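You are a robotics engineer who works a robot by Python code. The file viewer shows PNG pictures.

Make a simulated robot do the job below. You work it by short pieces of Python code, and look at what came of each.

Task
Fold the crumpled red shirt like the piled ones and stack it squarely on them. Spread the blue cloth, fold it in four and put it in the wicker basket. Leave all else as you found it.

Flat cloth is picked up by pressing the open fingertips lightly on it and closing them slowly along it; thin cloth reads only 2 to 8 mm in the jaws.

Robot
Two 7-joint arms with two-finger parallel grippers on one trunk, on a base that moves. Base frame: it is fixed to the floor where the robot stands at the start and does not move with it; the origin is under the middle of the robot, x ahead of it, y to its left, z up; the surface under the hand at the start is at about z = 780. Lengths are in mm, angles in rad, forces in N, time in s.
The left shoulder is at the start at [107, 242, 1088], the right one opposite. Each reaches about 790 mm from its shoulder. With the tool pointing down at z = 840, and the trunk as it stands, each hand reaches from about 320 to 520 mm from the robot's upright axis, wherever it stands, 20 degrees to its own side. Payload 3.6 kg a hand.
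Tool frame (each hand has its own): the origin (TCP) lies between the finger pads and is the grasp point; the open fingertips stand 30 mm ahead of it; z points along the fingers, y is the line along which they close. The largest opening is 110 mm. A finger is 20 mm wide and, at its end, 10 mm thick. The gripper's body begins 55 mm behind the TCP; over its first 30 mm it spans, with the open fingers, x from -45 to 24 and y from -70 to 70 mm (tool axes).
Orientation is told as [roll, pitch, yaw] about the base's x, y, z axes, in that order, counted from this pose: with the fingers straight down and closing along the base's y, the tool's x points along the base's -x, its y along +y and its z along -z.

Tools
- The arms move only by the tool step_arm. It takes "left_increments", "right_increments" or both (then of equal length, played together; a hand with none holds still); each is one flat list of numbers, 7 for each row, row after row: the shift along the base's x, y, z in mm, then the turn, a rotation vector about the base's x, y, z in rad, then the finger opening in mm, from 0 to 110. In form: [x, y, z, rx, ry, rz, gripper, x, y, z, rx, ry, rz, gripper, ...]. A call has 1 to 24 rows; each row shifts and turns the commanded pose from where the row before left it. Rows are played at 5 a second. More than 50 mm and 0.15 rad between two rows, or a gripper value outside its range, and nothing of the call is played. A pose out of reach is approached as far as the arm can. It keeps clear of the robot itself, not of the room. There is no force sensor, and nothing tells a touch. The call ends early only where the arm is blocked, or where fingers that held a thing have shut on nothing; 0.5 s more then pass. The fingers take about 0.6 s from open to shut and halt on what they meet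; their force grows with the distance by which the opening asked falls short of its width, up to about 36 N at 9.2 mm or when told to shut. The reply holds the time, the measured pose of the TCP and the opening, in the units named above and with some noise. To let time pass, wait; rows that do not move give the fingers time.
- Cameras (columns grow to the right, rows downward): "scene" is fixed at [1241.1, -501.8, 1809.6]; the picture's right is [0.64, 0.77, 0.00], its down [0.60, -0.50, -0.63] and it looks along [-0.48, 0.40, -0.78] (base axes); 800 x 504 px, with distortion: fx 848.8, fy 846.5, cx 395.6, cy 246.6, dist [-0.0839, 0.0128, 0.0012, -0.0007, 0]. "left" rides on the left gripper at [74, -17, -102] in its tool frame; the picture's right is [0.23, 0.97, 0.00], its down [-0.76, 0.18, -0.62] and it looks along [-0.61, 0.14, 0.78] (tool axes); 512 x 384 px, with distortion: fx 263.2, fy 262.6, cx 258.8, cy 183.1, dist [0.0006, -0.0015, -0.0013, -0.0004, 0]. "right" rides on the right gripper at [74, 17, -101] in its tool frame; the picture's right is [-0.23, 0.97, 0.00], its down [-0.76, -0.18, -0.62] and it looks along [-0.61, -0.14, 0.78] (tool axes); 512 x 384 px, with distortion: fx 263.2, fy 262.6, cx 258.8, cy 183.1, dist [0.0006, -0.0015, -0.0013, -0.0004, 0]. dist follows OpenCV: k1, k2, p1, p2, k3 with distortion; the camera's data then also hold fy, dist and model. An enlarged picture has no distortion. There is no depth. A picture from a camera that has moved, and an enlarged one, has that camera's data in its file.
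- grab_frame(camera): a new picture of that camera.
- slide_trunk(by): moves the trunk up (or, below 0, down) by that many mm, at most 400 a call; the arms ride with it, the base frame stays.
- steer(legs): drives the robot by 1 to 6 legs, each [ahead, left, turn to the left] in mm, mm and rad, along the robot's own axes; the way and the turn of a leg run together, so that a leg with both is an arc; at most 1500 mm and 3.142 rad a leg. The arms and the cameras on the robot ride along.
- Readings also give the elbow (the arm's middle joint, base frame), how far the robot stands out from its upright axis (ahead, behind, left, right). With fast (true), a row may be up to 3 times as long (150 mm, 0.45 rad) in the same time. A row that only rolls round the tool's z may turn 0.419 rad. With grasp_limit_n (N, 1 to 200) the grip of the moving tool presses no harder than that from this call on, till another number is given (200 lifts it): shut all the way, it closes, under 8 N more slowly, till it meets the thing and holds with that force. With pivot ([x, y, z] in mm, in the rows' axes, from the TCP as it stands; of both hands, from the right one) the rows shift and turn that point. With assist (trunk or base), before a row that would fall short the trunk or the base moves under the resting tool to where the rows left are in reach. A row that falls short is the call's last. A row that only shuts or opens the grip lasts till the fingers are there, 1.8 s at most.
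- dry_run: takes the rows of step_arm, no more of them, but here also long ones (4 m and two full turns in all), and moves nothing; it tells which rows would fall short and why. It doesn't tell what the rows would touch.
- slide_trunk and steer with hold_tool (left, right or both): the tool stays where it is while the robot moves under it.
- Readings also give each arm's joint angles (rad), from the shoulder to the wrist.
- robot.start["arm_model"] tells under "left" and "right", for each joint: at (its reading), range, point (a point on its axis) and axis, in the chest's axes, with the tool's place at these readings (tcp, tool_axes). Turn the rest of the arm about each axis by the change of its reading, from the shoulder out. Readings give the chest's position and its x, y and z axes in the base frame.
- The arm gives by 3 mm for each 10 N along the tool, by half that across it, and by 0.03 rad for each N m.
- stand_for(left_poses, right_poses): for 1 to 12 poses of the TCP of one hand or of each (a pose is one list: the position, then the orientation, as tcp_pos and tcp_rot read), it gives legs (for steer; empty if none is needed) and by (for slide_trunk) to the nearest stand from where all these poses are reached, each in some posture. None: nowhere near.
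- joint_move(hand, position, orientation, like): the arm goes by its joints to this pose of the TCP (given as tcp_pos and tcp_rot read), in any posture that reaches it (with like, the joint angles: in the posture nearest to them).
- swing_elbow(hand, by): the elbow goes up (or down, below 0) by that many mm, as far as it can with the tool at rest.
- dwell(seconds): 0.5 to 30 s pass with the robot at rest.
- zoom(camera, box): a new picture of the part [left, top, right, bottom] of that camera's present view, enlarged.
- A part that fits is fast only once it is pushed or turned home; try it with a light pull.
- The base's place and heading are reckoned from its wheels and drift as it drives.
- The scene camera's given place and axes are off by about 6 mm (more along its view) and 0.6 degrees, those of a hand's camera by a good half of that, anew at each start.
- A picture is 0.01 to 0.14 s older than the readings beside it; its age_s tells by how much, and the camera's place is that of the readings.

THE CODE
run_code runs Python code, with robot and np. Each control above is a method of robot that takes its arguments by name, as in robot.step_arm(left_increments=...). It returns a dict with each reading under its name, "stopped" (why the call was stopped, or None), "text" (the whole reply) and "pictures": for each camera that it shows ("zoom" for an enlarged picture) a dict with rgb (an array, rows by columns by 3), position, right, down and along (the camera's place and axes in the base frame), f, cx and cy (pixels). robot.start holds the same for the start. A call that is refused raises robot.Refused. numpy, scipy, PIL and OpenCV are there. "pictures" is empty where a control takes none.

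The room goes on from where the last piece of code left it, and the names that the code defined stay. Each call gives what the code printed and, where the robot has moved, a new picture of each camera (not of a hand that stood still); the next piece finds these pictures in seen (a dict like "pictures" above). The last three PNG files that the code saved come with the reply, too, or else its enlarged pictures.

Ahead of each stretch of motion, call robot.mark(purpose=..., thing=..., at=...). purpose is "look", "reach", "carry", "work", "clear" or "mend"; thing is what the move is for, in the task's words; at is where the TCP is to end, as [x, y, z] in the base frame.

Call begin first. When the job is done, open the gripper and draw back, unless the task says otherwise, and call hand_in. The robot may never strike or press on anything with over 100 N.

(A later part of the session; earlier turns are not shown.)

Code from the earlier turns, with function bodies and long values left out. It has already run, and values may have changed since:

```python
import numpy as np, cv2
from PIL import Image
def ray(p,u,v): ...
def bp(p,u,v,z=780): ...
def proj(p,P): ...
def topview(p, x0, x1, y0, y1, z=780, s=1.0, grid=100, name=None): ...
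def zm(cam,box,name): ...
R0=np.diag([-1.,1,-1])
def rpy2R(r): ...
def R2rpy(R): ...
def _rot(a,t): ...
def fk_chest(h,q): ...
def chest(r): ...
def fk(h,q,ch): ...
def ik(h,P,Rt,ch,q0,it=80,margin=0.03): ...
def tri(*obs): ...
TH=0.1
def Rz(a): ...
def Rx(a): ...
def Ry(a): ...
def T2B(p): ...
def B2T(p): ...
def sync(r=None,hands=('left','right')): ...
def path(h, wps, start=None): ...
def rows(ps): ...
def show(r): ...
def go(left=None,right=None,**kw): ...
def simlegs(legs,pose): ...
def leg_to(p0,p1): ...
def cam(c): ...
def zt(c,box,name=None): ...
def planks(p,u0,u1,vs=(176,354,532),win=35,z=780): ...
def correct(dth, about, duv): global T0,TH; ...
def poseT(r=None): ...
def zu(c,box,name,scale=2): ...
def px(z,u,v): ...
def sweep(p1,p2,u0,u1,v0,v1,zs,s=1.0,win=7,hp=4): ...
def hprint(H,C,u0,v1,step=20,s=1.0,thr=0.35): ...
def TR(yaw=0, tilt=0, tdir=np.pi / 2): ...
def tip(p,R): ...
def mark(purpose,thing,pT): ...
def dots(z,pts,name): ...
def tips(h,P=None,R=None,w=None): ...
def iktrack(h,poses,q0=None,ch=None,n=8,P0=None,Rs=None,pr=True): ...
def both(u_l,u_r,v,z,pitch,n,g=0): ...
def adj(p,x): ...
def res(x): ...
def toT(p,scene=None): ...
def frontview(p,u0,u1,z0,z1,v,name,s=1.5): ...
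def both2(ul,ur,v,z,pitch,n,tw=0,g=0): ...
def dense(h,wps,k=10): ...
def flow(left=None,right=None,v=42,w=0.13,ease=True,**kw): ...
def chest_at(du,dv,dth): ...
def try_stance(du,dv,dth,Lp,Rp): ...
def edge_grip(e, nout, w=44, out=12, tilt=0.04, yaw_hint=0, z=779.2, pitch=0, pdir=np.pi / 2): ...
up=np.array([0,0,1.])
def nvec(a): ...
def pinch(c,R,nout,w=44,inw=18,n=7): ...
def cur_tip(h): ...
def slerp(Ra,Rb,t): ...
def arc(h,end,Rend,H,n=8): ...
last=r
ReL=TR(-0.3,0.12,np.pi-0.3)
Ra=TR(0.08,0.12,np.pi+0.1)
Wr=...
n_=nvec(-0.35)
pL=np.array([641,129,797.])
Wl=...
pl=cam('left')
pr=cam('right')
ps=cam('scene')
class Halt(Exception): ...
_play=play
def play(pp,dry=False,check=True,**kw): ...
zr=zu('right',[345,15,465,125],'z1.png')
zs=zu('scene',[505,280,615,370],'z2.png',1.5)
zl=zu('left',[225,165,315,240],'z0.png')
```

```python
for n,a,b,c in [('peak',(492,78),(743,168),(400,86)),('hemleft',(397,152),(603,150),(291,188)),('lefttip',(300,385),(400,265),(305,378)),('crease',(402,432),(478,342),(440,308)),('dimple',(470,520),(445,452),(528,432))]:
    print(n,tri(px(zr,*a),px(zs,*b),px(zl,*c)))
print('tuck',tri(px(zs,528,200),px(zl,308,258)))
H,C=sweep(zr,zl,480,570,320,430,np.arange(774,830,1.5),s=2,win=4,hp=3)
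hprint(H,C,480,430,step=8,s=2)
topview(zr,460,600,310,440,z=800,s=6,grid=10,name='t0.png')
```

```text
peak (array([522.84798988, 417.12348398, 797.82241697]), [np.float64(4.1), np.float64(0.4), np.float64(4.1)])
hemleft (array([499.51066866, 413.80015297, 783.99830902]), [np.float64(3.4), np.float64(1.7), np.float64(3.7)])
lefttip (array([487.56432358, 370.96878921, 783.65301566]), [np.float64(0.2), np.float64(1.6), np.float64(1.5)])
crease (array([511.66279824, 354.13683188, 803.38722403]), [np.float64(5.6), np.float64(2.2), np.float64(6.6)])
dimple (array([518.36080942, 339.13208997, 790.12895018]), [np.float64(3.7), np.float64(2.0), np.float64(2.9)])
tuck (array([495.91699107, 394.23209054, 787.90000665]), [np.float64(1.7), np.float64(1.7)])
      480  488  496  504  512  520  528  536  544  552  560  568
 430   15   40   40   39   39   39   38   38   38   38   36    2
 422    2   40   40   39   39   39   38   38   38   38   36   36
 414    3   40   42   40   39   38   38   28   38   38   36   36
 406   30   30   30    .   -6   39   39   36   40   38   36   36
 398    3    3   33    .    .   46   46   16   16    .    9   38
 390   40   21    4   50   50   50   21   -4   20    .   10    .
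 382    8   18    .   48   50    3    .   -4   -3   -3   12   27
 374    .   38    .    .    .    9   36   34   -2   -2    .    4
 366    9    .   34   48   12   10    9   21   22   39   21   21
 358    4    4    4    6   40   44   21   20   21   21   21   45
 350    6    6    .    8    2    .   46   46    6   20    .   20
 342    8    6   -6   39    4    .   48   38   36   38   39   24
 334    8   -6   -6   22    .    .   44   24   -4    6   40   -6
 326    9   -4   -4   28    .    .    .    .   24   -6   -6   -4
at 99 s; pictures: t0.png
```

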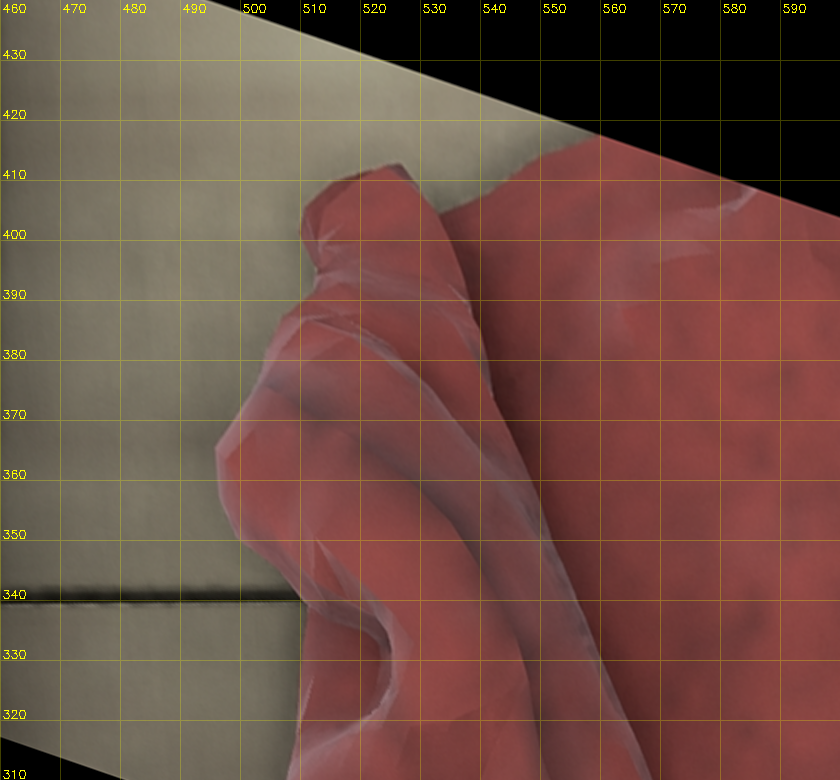

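```python
Rc=TR(-0.15,0.10,-0.15); c=np.array([497,386,787.])
mark('mend','red shirt (tucked hem corner)',B2T(tip(c,Rc)))
flow(right=[(6,tip(c+[25,-15,110],Rc),Rc,40),(3,tip(c+up*55,Rc),Rc,34)])
zr=zu('right',[150,20,370,185],'z1.png'); dots(zr,tips('right',tip(c,Rc),Rc,34)+[[496,394,788],[488,371,785]],'z1.png')
```

```text
t=102.1 stopped=None
 left: T[ 450.4  130.  1019.5] cmdT[ 450.  130. 1020.] w=79.1 q=[ 1.9   0.2  -1.27  1.78  2.62 -2.37  1.43] elbowT=[ 214.  -12. 1122.]
 right: T[494.6 386.5 873. ] cmdT[494.  386.4 871.9] w=35.5 q=[ 1.84  0.29 -1.72  1.   -2.12  1.91 -2.42] elbowT=[ 729.  253. 1090.]
at 102 s; pictures: scene, right, z1.png
```

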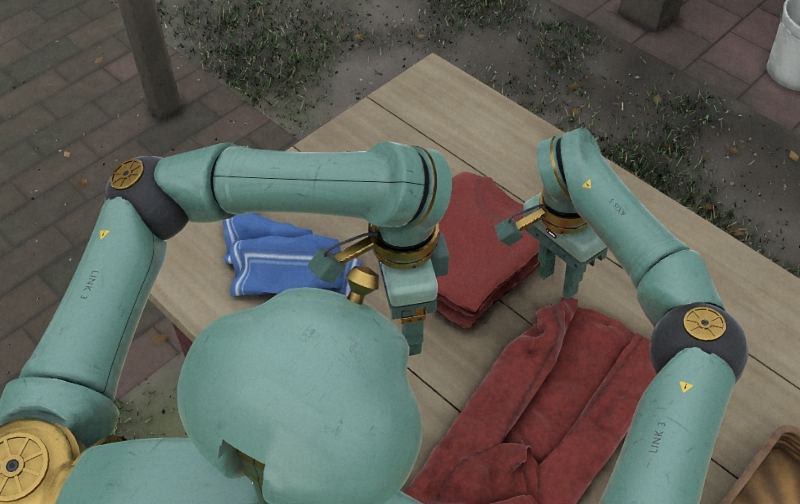

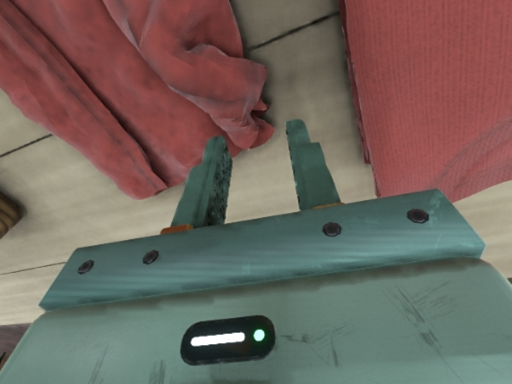

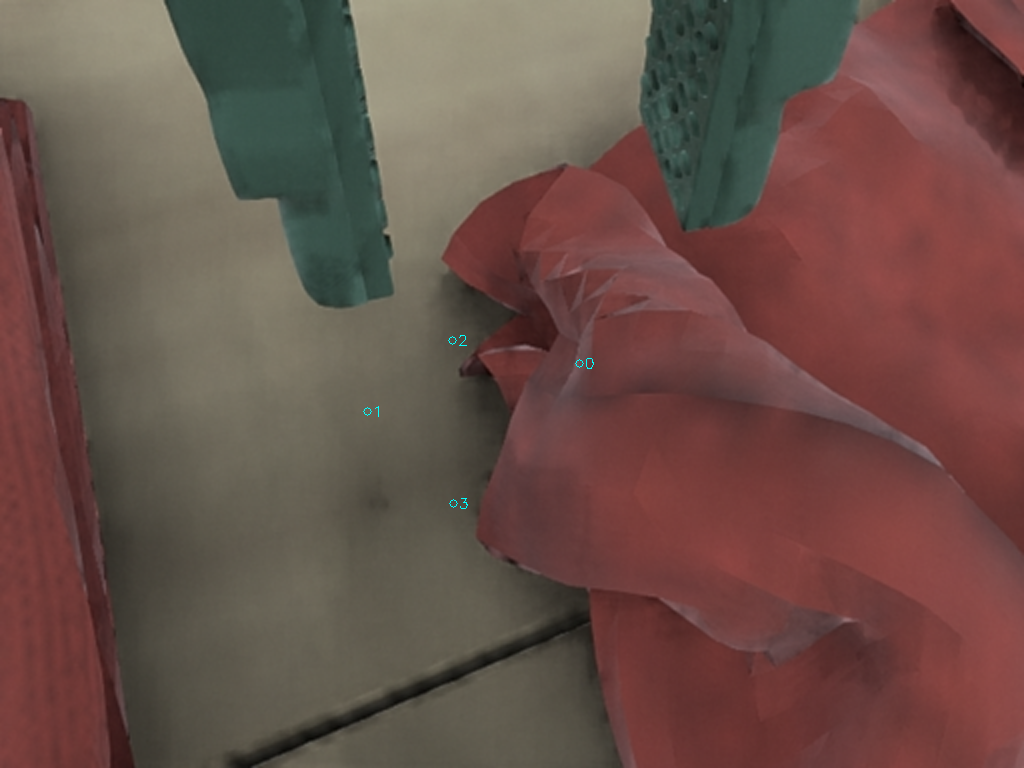

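```python
c=np.array([500,384,787.])
go(right=[(2,tip(c+up*18,Rc),Rc,32),(2,tip(c,Rc),Rc,32),(5,tip(c+[6,0,-1],Rc),Rc,0),(1,None,None,0),(4,tip([512,386,826],Rc),TR(-0.05),0)])
zr=zu('right',[130,0,390,195],'z1.png'); zs=zu('scene',[490,260,650,380],'z2.png',1.5); zl=zu('left',[215,145,335,240],'z0.png')
```

```text
t=106.4 stopped=None
 left: T[ 450.3  130.1 1019.3] cmdT[ 450.  130. 1020.] w=79.1 q=[ 1.9   0.2  -1.27  1.78  2.62 -2.37  1.43] elbowT=[ 214.  -12. 1122.]
 right: T[509.4 386.  856.7] cmdT[509.  386.4 855.9] w=3.1 q=[ 1.8   0.42 -1.67  1.17 -2.1   1.77 -2.41] elbowT=[ 767.  262. 1078.]
at 107 s; pictures: scene, right, z1.png, z2.png, z0.png
```

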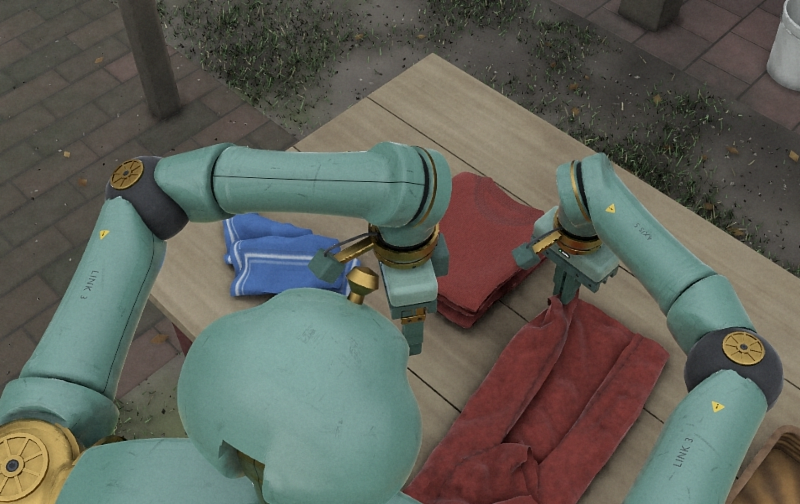

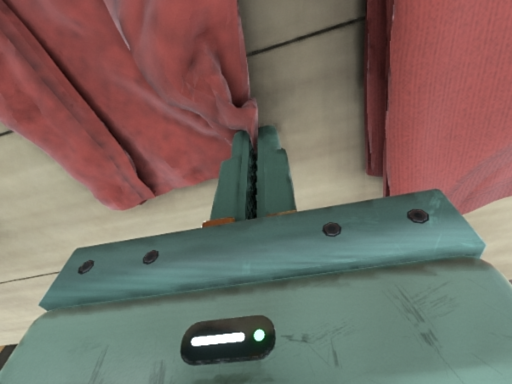

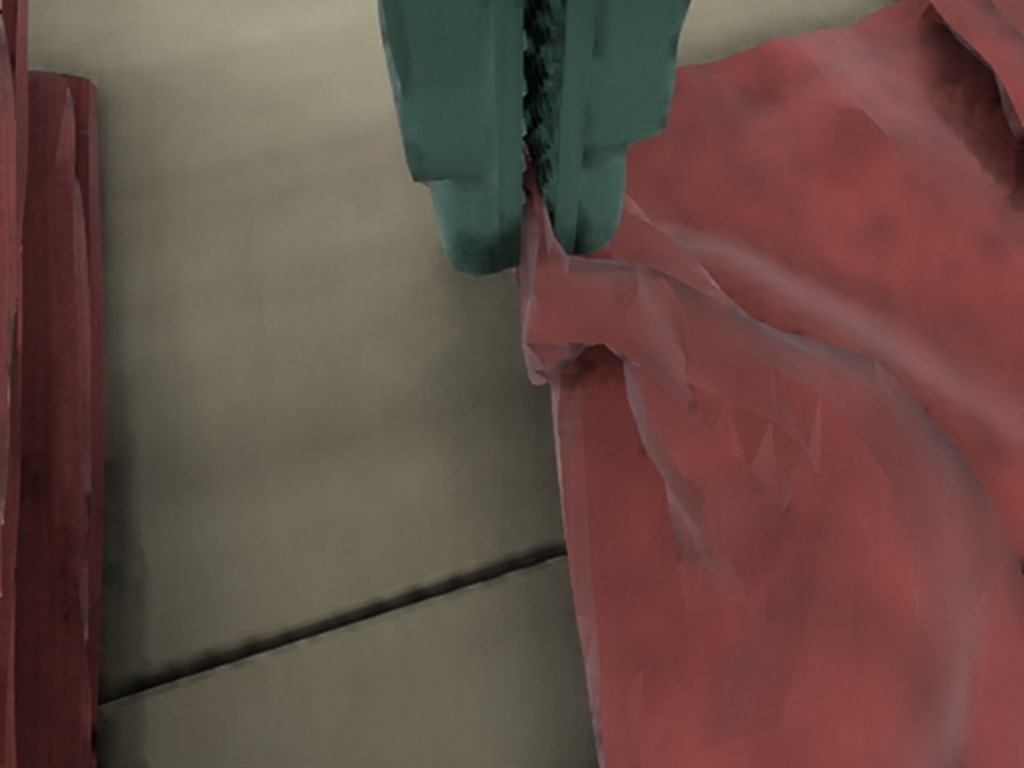

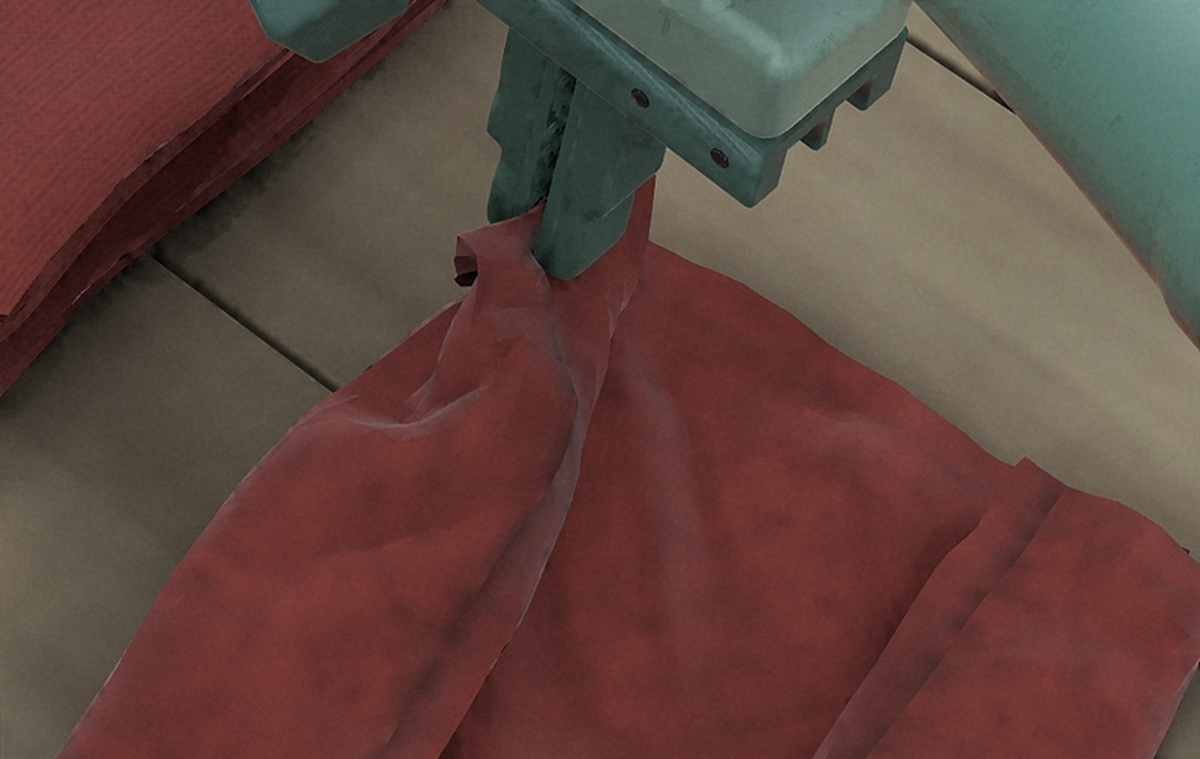

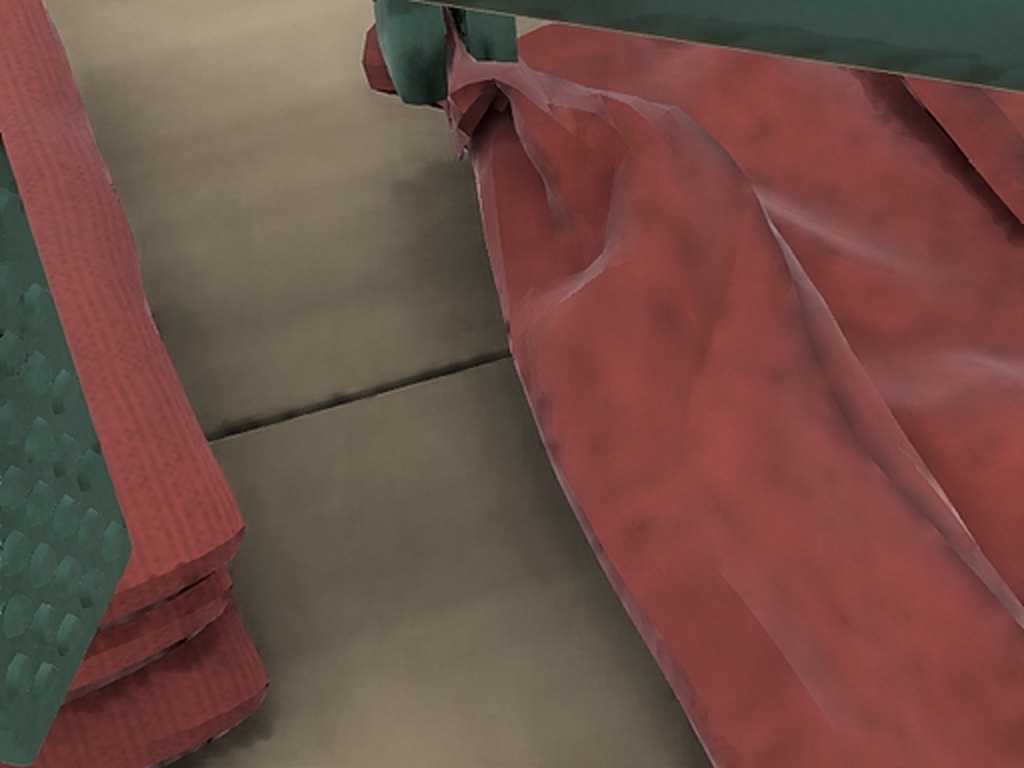

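```python
Re=TR(0.15,0.45,np.pi+0.2); Ra=TR(0.2,0.12,np.pi+0.2)
go(right=[(3,tip([536,392,818],TR(0.05,0.25,np.pi+0.2)),TR(0.05,0.25,np.pi+0.2),0),(3,tip([548,396,795],Re),Re,0)])
zr=zu('right',[130,0,390,195],'z1.png')
go(right=[(3,tip([556,398,794],Ra),Ra,24),(4,tip([596,410,794],Ra),Ra,30),(3,tip([610,400,860],Ra),Ra,44)])
zr=zu('right',[200,0,460,195],'z0.png'); zs=zu('scene',[490,260,650,380],'z2.png',1.5)
```

```text
t=108.2 stopped=None
 left: T[ 450.4  129.8 1019.9] cmdT[ 450.  130. 1020.] w=79.1 q=[ 1.9   0.2  -1.27  1.78  2.62 -2.37  1.43] elbowT=[ 214.  -13. 1123.]
 right: T[561.5 398.8 823.6] cmdT[560.8 398.6 822. ] w=3.1 q=[ 1.51  0.76 -1.37  1.36 -1.87  1.4  -2.69] elbowT=[ 880.  251. 1019.]
t=110.9 stopped=None
 left: T[ 450.3  130.  1019.7] cmdT[ 450.  130. 1020.] w=79.1 q=[ 1.9   0.2  -1.27  1.78  2.62 -2.37  1.43] elbowT=[ 214.  -13. 1123.]
 right: T[613.5 401.3 891. ] cmdT[613.5 400.7 889.8] w=44.4 q=[ 1.82  0.79 -1.59  1.45 -2.04  1.75 -2.74] elbowT=[ 884.  259. 1087.]
at 111 s; pictures: scene, right, z1.png, z0.png, z2.png
```

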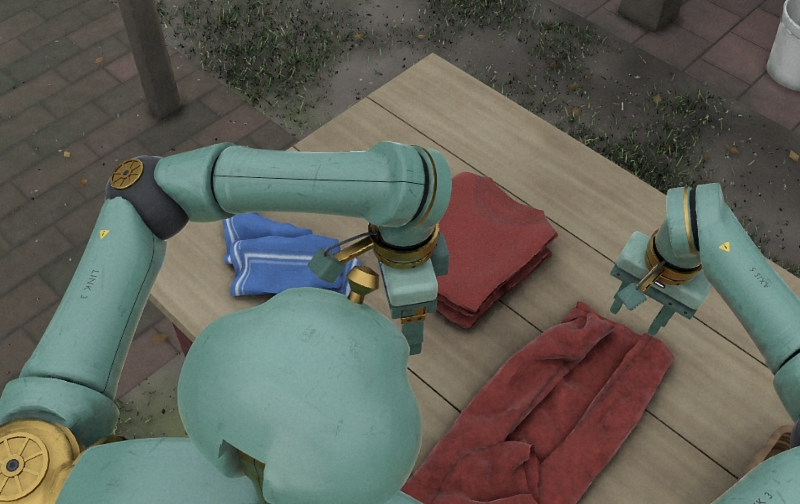

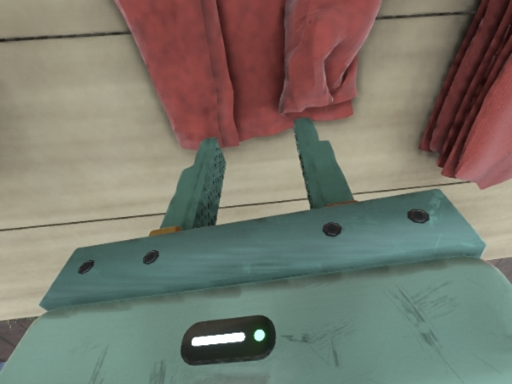

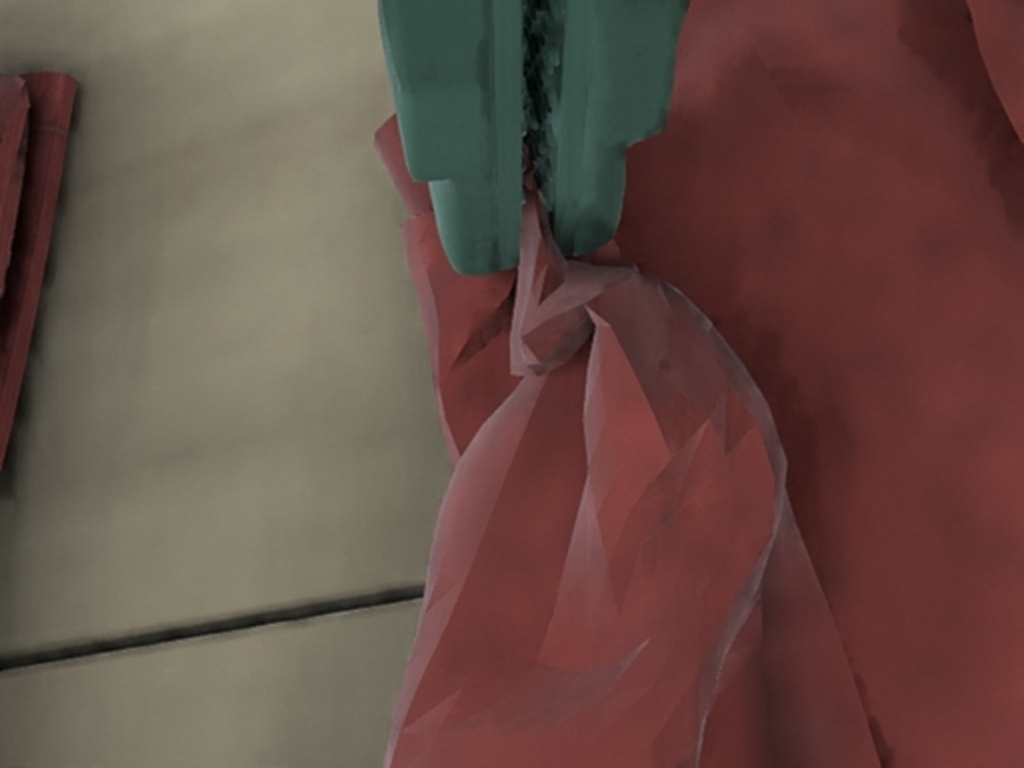

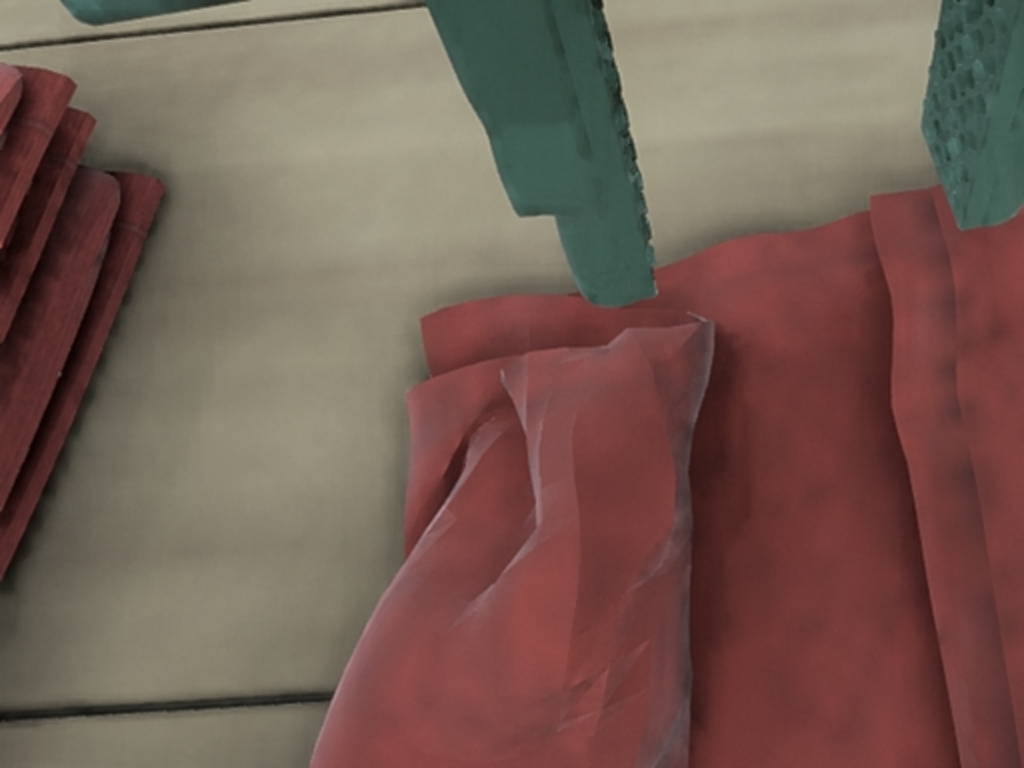

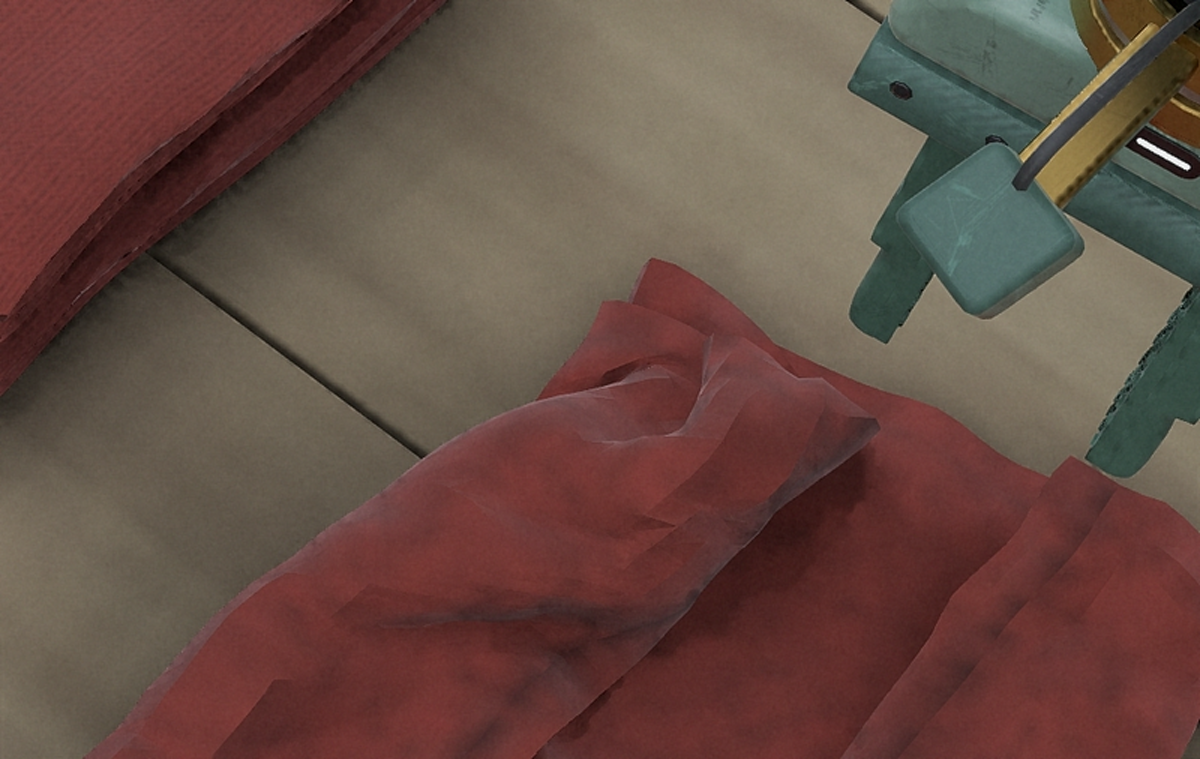

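```python
pl=cam('left'); pr=cam('right'); ps=cam('scene')
Image.fromarray(np.hstack([topview(p_,470,740,0,480,z=788,s=1.9,grid=50) for p_ in (pl,pr,ps)])).save('t0.png')
zl=zu('left',[10,0,190,135],'z0.png')
```

```text
at 111 s; pictures: t0.png, z0.png
```

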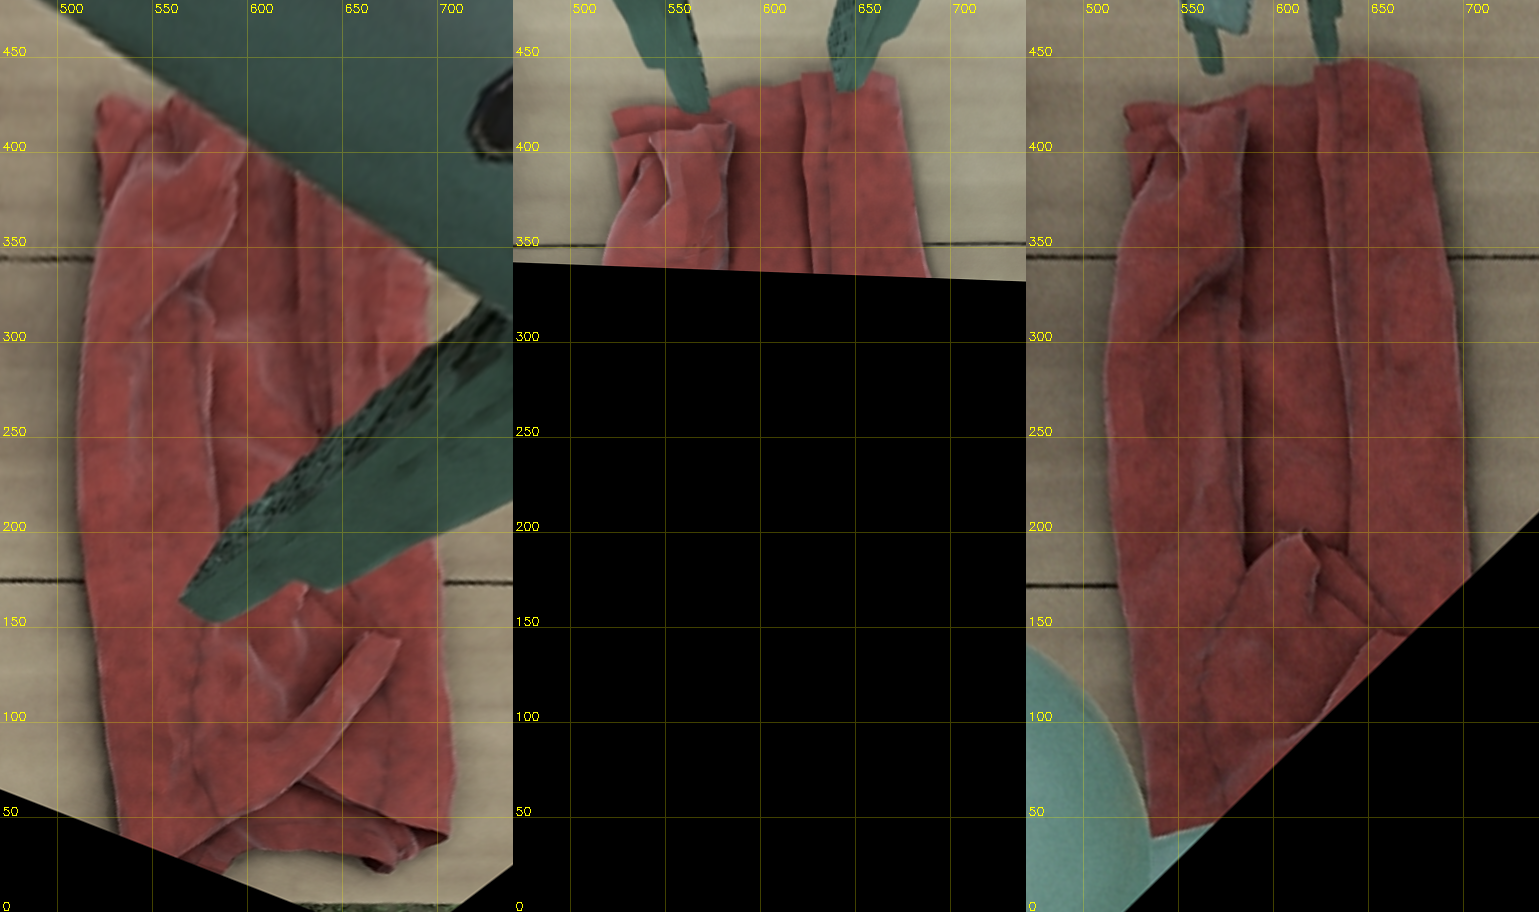

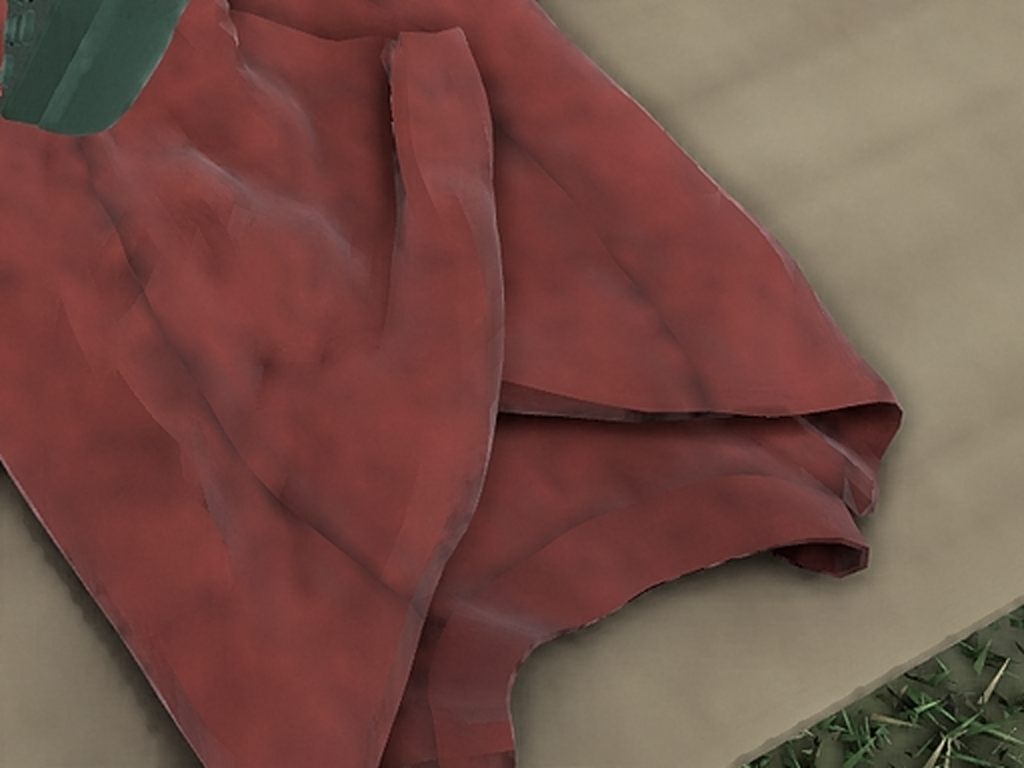

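```python
ax=0.056
def RH(side,fwd,out=0.22,yaw=-np.pi/2,ax=0.056):
    # closing along the strip axis, fingers leaning forward by fwd and toward the middle by out
    s=1 if side=='left' else -1
    return Rz(TH)@Rz(ax)@Rx(fwd)@Ry(-s*out)@Rz(np.pi/2+yaw)@R0
print((Rz(-TH)@RH('left',0.2))[:,2],(Rz(-TH)@RH('right',0.2))[:,2])
def seq(side,u):
    out=[]
    for du,v,z,f in [(0,50,840,0.12),(0,50,781,0.12),(0,70,781,0.12),(-3,110,890,0.15),(-10,235,950,0.2),(-18,360,880,0.25),(-20,402,805,0.3),(-22,445,805,0.45),(-22,440,870,0.45)]:
        R=RH(side,f); out.append((tip([u+du,v,z],R),R))
    return out
p=poseT(); print(p)
for vb in (-262,-280):
    print(vb); try_stance(636-p[0],vb-p[1],np.pi/2+ax-p[2],seq('left',550),seq('right',692))
```

```text
[ 0.20703587  0.20579144 -0.95644447] [-0.22873918  0.18136249 -0.95644447]
[ 654.83231732 -254.31218063    2.053     ]
-262
left [544.  46. 869.] err [18.9   0.04] q [ 1.22  0.47 -1.19  2.48  2.02 -2.36  1.08] elbow [255.  72. 932.]
left [544.  46. 810.] err [18.1   0.04] q [ 1.43  0.59 -1.64  2.48  1.53 -1.79  0.86] elbow [223.  79. 980.]
left [544.  66. 810.] err [5.85 0.01] q [ 1.54  0.61 -1.72  2.46  1.51 -1.66  0.81] elbow [ 218.   86. 1009.]
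left [541. 105. 919.] err [0. 0.] q [ 1.85  0.63 -1.54  2.42  1.94 -1.68  0.73] elbow [ 212.   94. 1096.]
left [534. 229. 979.] err [0. 0.] q [ 1.91  0.59 -1.44  1.98  2.1  -1.76  0.35] elbow [ 223.   99. 1116.]
left [526. 352. 908.] err [0.01 0.  ] q [ 1.7   0.43 -1.39  1.49  1.84 -1.64 -0.06] elbow [ 265.  121. 1057.]
left [524. 393. 833.] err [0.24 0.  ] q [ 1.56  0.35 -1.39  1.27  1.63 -1.45 -0.28] elbow [ 290.  123. 1014.]
left [522. 432. 831.] err [0.1 0. ] q [ 1.54  0.31 -1.38  1.17  1.46 -1.3  -0.38] elbow [ 302.  125. 1009.]
left [522. 427. 896.] err [0.05 0.  ] q [ 1.64  0.34 -1.35  1.25  1.57 -1.44 -0.3 ] elbow [ 293.  129. 1041.]
right [699.  47. 869.] err [27.32  0.05] q [ 1.65  0.56 -1.57  2.48 -2.42  1.77 -0.22] elbow [ 996.  142. 1040.]
right [699.  47. 810.] err [26.52  0.05] q [ 2.18  0.29 -2.34  2.48 -2.42  0.93  0.52] elbow [ 921.  156. 1175.]
right [699.  67. 810.] err [14.37  0.03] q [ 2.32  0.2  -2.47  2.48 -2.45  0.74  0.71] elbow [ 898.  144. 1216.]
right [696. 106. 919.] err [5.37 0.01] q [ 2.83  0.2  -2.49  2.46 -1.49  0.4   0.09] elbow [ 904.   45. 1337.]
right [689. 230. 979.] err [0.02 0.  ] q [ 2.7   0.37 -2.38  2.02 -1.19  0.81 -0.65] elbow [ 950.   70. 1305.]
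right [681. 353. 908.] err [0.01 0.  ] q [ 2.35  0.26 -2.39  1.54 -1.2   0.8  -0.9 ] elbow [ 913.  138. 1225.]
right [679. 394. 833.] err [0.23 0.  ] q [ 2.14  0.19 -2.42  1.33 -1.24  0.68 -0.91] elbow [ 892.  163. 1164.]
right [677. 433. 831.] err [0.07 0.  ] q [ 2.1   0.14 -2.46  1.23 -1.31  0.55 -0.82] elbow [ 879.  166. 1153.]
right [677. 428. 896.] err [0.09 0.  ] q [ 2.24  0.18 -2.42  1.31 -1.27  0.65 -0.88] elbow [ 891.  153. 1195.]
-280
left [544.  46. 869.] err [7.64 0.02] q [ 1.16  0.49 -1.12  2.48  2.03 -2.41  1.06] elbow [251.  44. 922.]
left [544.  46. 810.] err [6.82 0.01] q [ 0.92  0.53 -1.14  2.47  1.7  -2.32  0.84] elbow [241.  -6. 875.]
left [544.  66. 810.] err [0.03 0.  ] q [ 0.93  0.52 -1.1   2.4   1.71 -2.3   0.76] elbow [243.  -3. 876.]
left [541. 105. 919.] err [0. 0.] q [ 1.36  0.51 -1.05  2.36  2.14 -2.33  0.92] elbow [241.  69. 974.]
left [534. 229. 979.] err [0. 0.] q [ 1.48  0.4  -0.91  1.9   2.19 -2.42  0.61] elbow [ 269.   94. 1005.]
left [526. 352. 908.] err [0.02 0.  ] q [ 1.28  0.13 -0.63  1.39  1.58 -2.3  -0.04] elbow [347.  93. 948.]
left [524. 393. 833.] err [0.01 0.  ] q [ 1.22  0.08 -0.64  1.15  1.24 -1.9  -0.42] elbow [363.  86. 931.]
left [522. 432. 831.] err [0.15 0.  ] q [ 1.26  0.07 -0.67  1.04  1.07 -1.63 -0.59] elbow [367.  91. 940.]
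left [522. 427. 896.] err [0.06 0.  ] q [ 1.33  0.07 -0.62  1.13  1.17 -1.84 -0.47] elbow [365. 101. 961.]
right [699.  47. 869.] err [16.73  0.03] q [ 1.56  0.61 -1.48  2.48 -2.48  1.85 -0.33] elbow [1008.  114. 1020.]
right [699.  47. 810.] err [15.93  0.03] q [ 1.85  0.56 -2.03  2.48 -2.49  1.34  0.08] elbow [ 996.  128. 1083.]
right [699.  67. 810.] err [3.77 0.01] q [ 1.9   0.57 -2.05  2.45 -2.44  1.27  0.06] elbow [1001.  126. 1095.]
right [696. 106. 919.] err [0. 0.] q [ 2.16  0.64 -1.85  2.4  -2.01  1.34 -0.2 ] elbow [1020.  104. 1168.]
right [689. 230. 979.] err [0. 0.] q [ 2.23  0.59 -1.82  1.95 -1.79  1.39 -0.66] elbow [1006.  104. 1190.]
right [681. 353. 908.] err [0.01 0.  ] q [ 2.02  0.42 -1.87  1.44 -1.79  1.24 -0.94] elbow [ 954.  139. 1137.]
right [679. 394. 833.] err [0.26 0.  ] q [ 1.84  0.33 -1.89  1.22 -1.83  1.09 -0.99] elbow [ 927.  150. 1086.]
right [677. 433. 831.] err [0.07 0.  ] q [ 1.81  0.29 -1.88  1.11 -1.9   0.96 -0.96] elbow [ 915.  151. 1076.]
right [677. 428. 896.] err [0.07 0.  ] q [ 1.93  0.33 -1.87  1.2  -1.87  1.07 -0.98] elbow [ 926.  149. 1114.]
at 111 s; pictures: none, as the robot has not moved
```

```python
def drive(*ts,**kw):
    global last
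    p0=last['robot x, y, heading']; lg=[]
    for u,v,th in ts:
        p1=(*T2B([u,v,0])[:2],TH+th); lg.append(leg_to(p0,p1)); p0=p1
    r=robot.steer(legs=lg,**kw); last=r; sync(); print('drive',r['stopped'],poseT().round(3),[l for l in r['text'].split('\n') if 'short' in l or 'bump' in l]); return r
mark('reach','red shirt (shoulder corners)',[620,48,812])
drive((628,-312,np.pi/2+ax))
RL=RH('left',0.12); RR=RH('right',0.12)
Wl=[(8,tip([540,52,900],RL),RL,52)]; Wr=[(8,tip([705,54,900],RR),RR,52)]
flow(left=Wl,right=Wr)
pl=cam('left'); pr=cam('right')
print('left',planks(pl,400,1200,vs=(176,350))); print('right',planks(pr,600,1200,vs=(176,350)))
Image.fromarray(np.hstack([topview(p_,500,740,-10,150,z=788,s=3,grid=20) for p_ in (pl,pr)])).save('t0.png')
zl=zu('left',[130,0,390,195],'z0.png'); zr=zu('right',[130,0,390,195],'z1.png')
```

```text
drive None [ 620.145 -311.751    1.62 ] []
t=115.5 stopped=None
 left: T[534.   47.8 929.4] cmdT[533.7  48.1 929.1] w=53.0 q=[ 1.36  0.49 -1.01  2.43  2.28 -2.42  1.09] elbowT=[241.  44. 974.]
 right: T[711.4  51.5 929.5] cmdT[711.7  50.9 929.1] w=50.4 q=[ 1.64  0.72 -1.28  2.49 -2.29  1.92 -0.48] elbowT=[1035.   65. 1051.]
left {176: (701, np.float64(177.3), np.float64(-0.0103), 26, np.float64(477.0), np.float64(831.0)), 350: (744, np.float64(348.8), np.float64(-0.0043), 12, np.float64(711.0), np.float64(777.0))}
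right {176: (758, np.float64(169.3), np.float64(0.0039), 18, np.float64(707.0), np.float64(809.0))}
at 115 s; pictures: scene, right, left, t0.png, z0.png, z1.png
```

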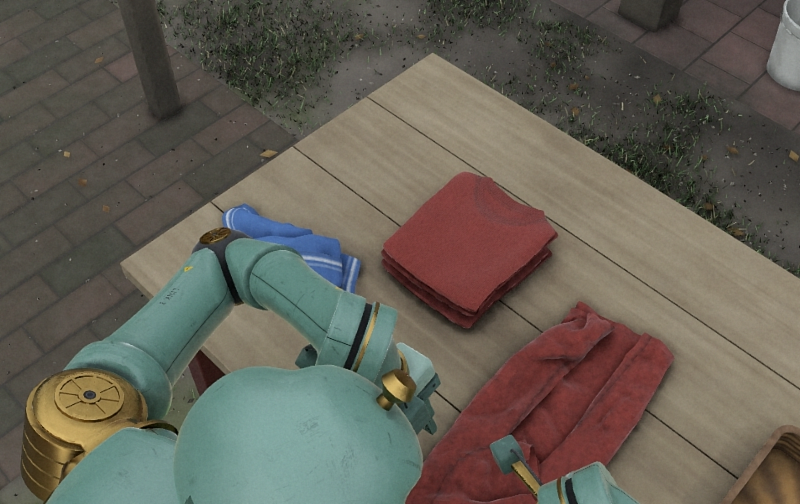

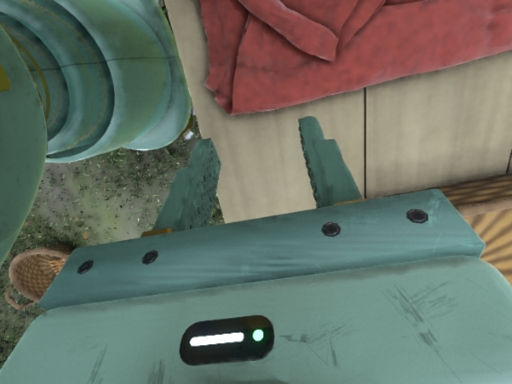

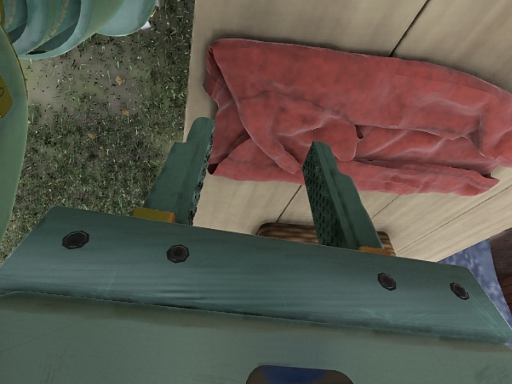

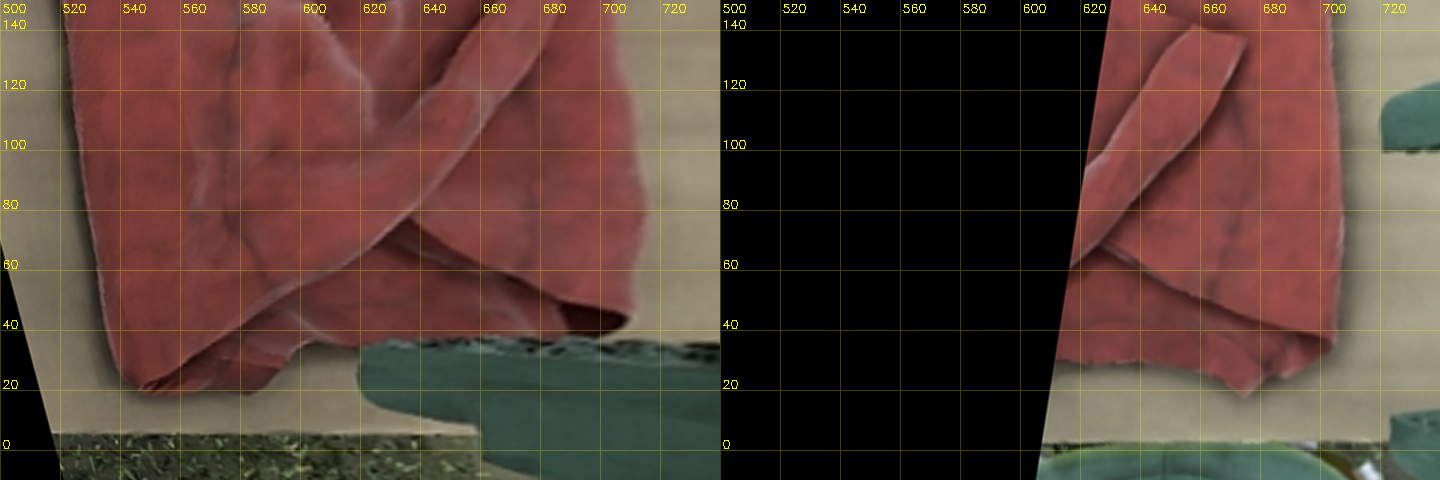

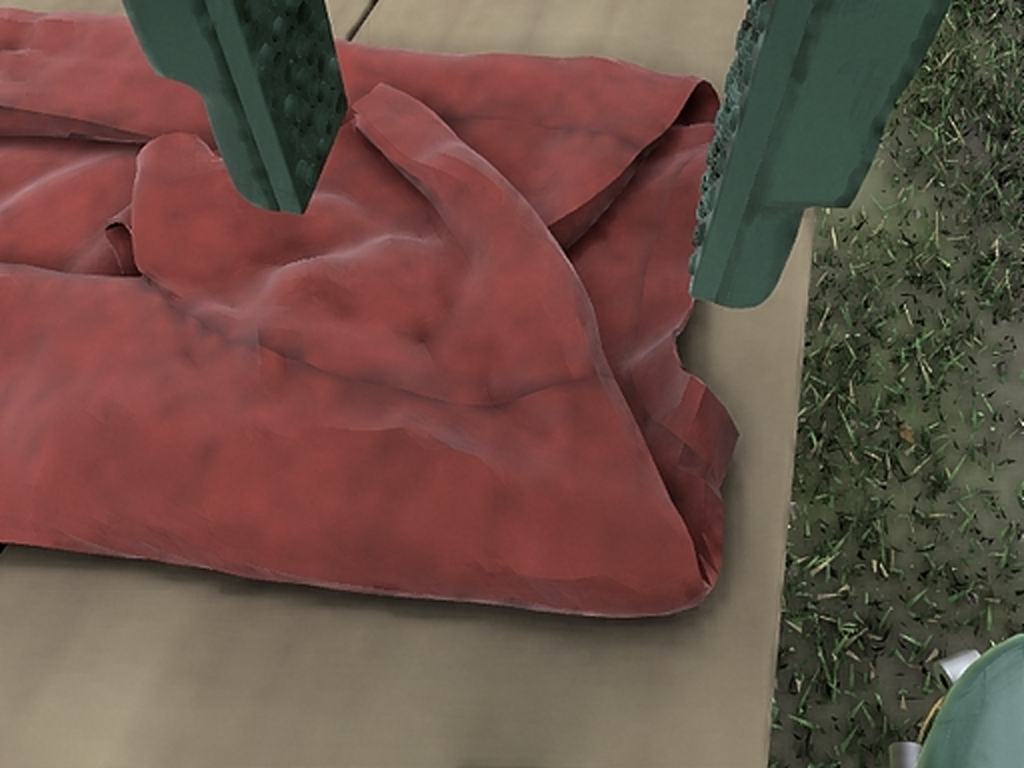

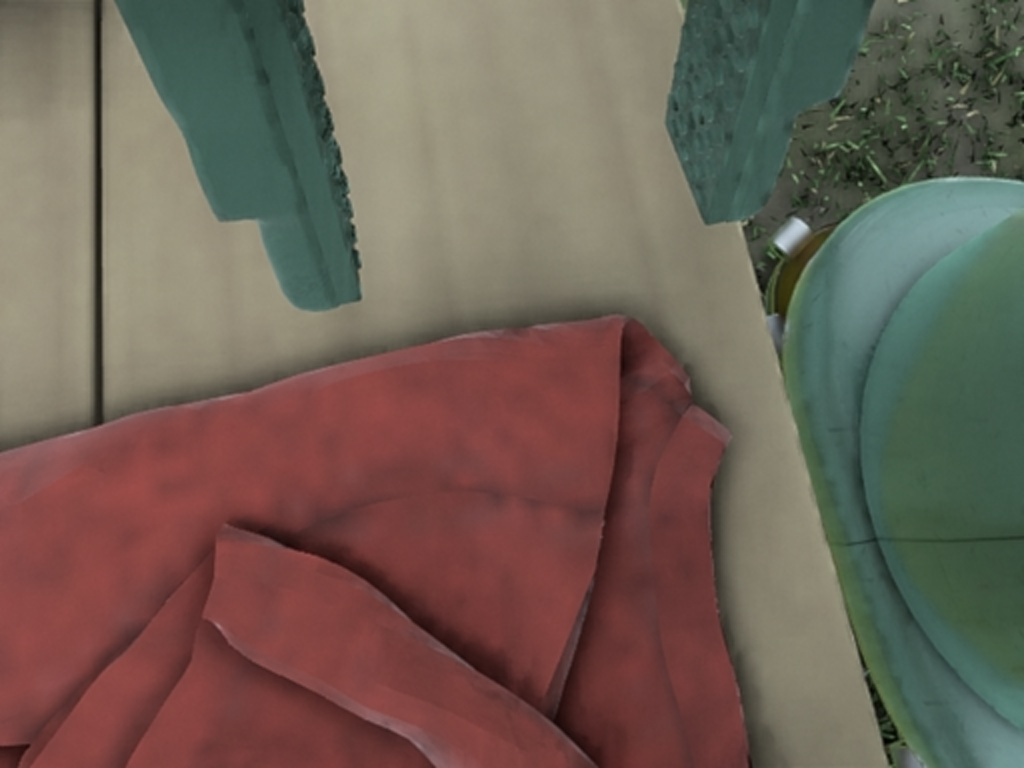

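```python
RL=RH('left',0.06,0.15); RR=RH('right',0.06,0.15)
cL=np.array([551,35,781.6]); cR=np.array([692,41,781.8]); no=-np.pi/2+ax
Wl=[(3,tip(cL+up*45,RL),RL,46)]+pinch(cL,RL,no,46); Wr=[(3,tip(cR+up*45,RR),RR,46)]+pinch(cR,RR,no,46)
go(left=Wl,right=Wr)
zl=zu('left',[130,0,390,195],'z0.png'); zr=zu('right',[130,0,390,195],'z1.png')
```

```text
t=118.5 stopped=None
 left: T[545.9  49.6 812.9] cmdT[545.6  50.9 810.6] w=4.0 q=[ 1.02  0.46 -1.13  2.3   1.86 -2.38  0.86] elbowT=[255.  -7. 888.]
 right: T[695.   56.6 814.8] cmdT[695.6  57.4 810.8] w=4.0 q=[ 1.46  0.64 -1.55  2.34 -2.54  1.8  -0.47] elbowT=[1012.   66.  995.]
at 119 s; pictures: scene, right, left, z0.png, z1.png
```

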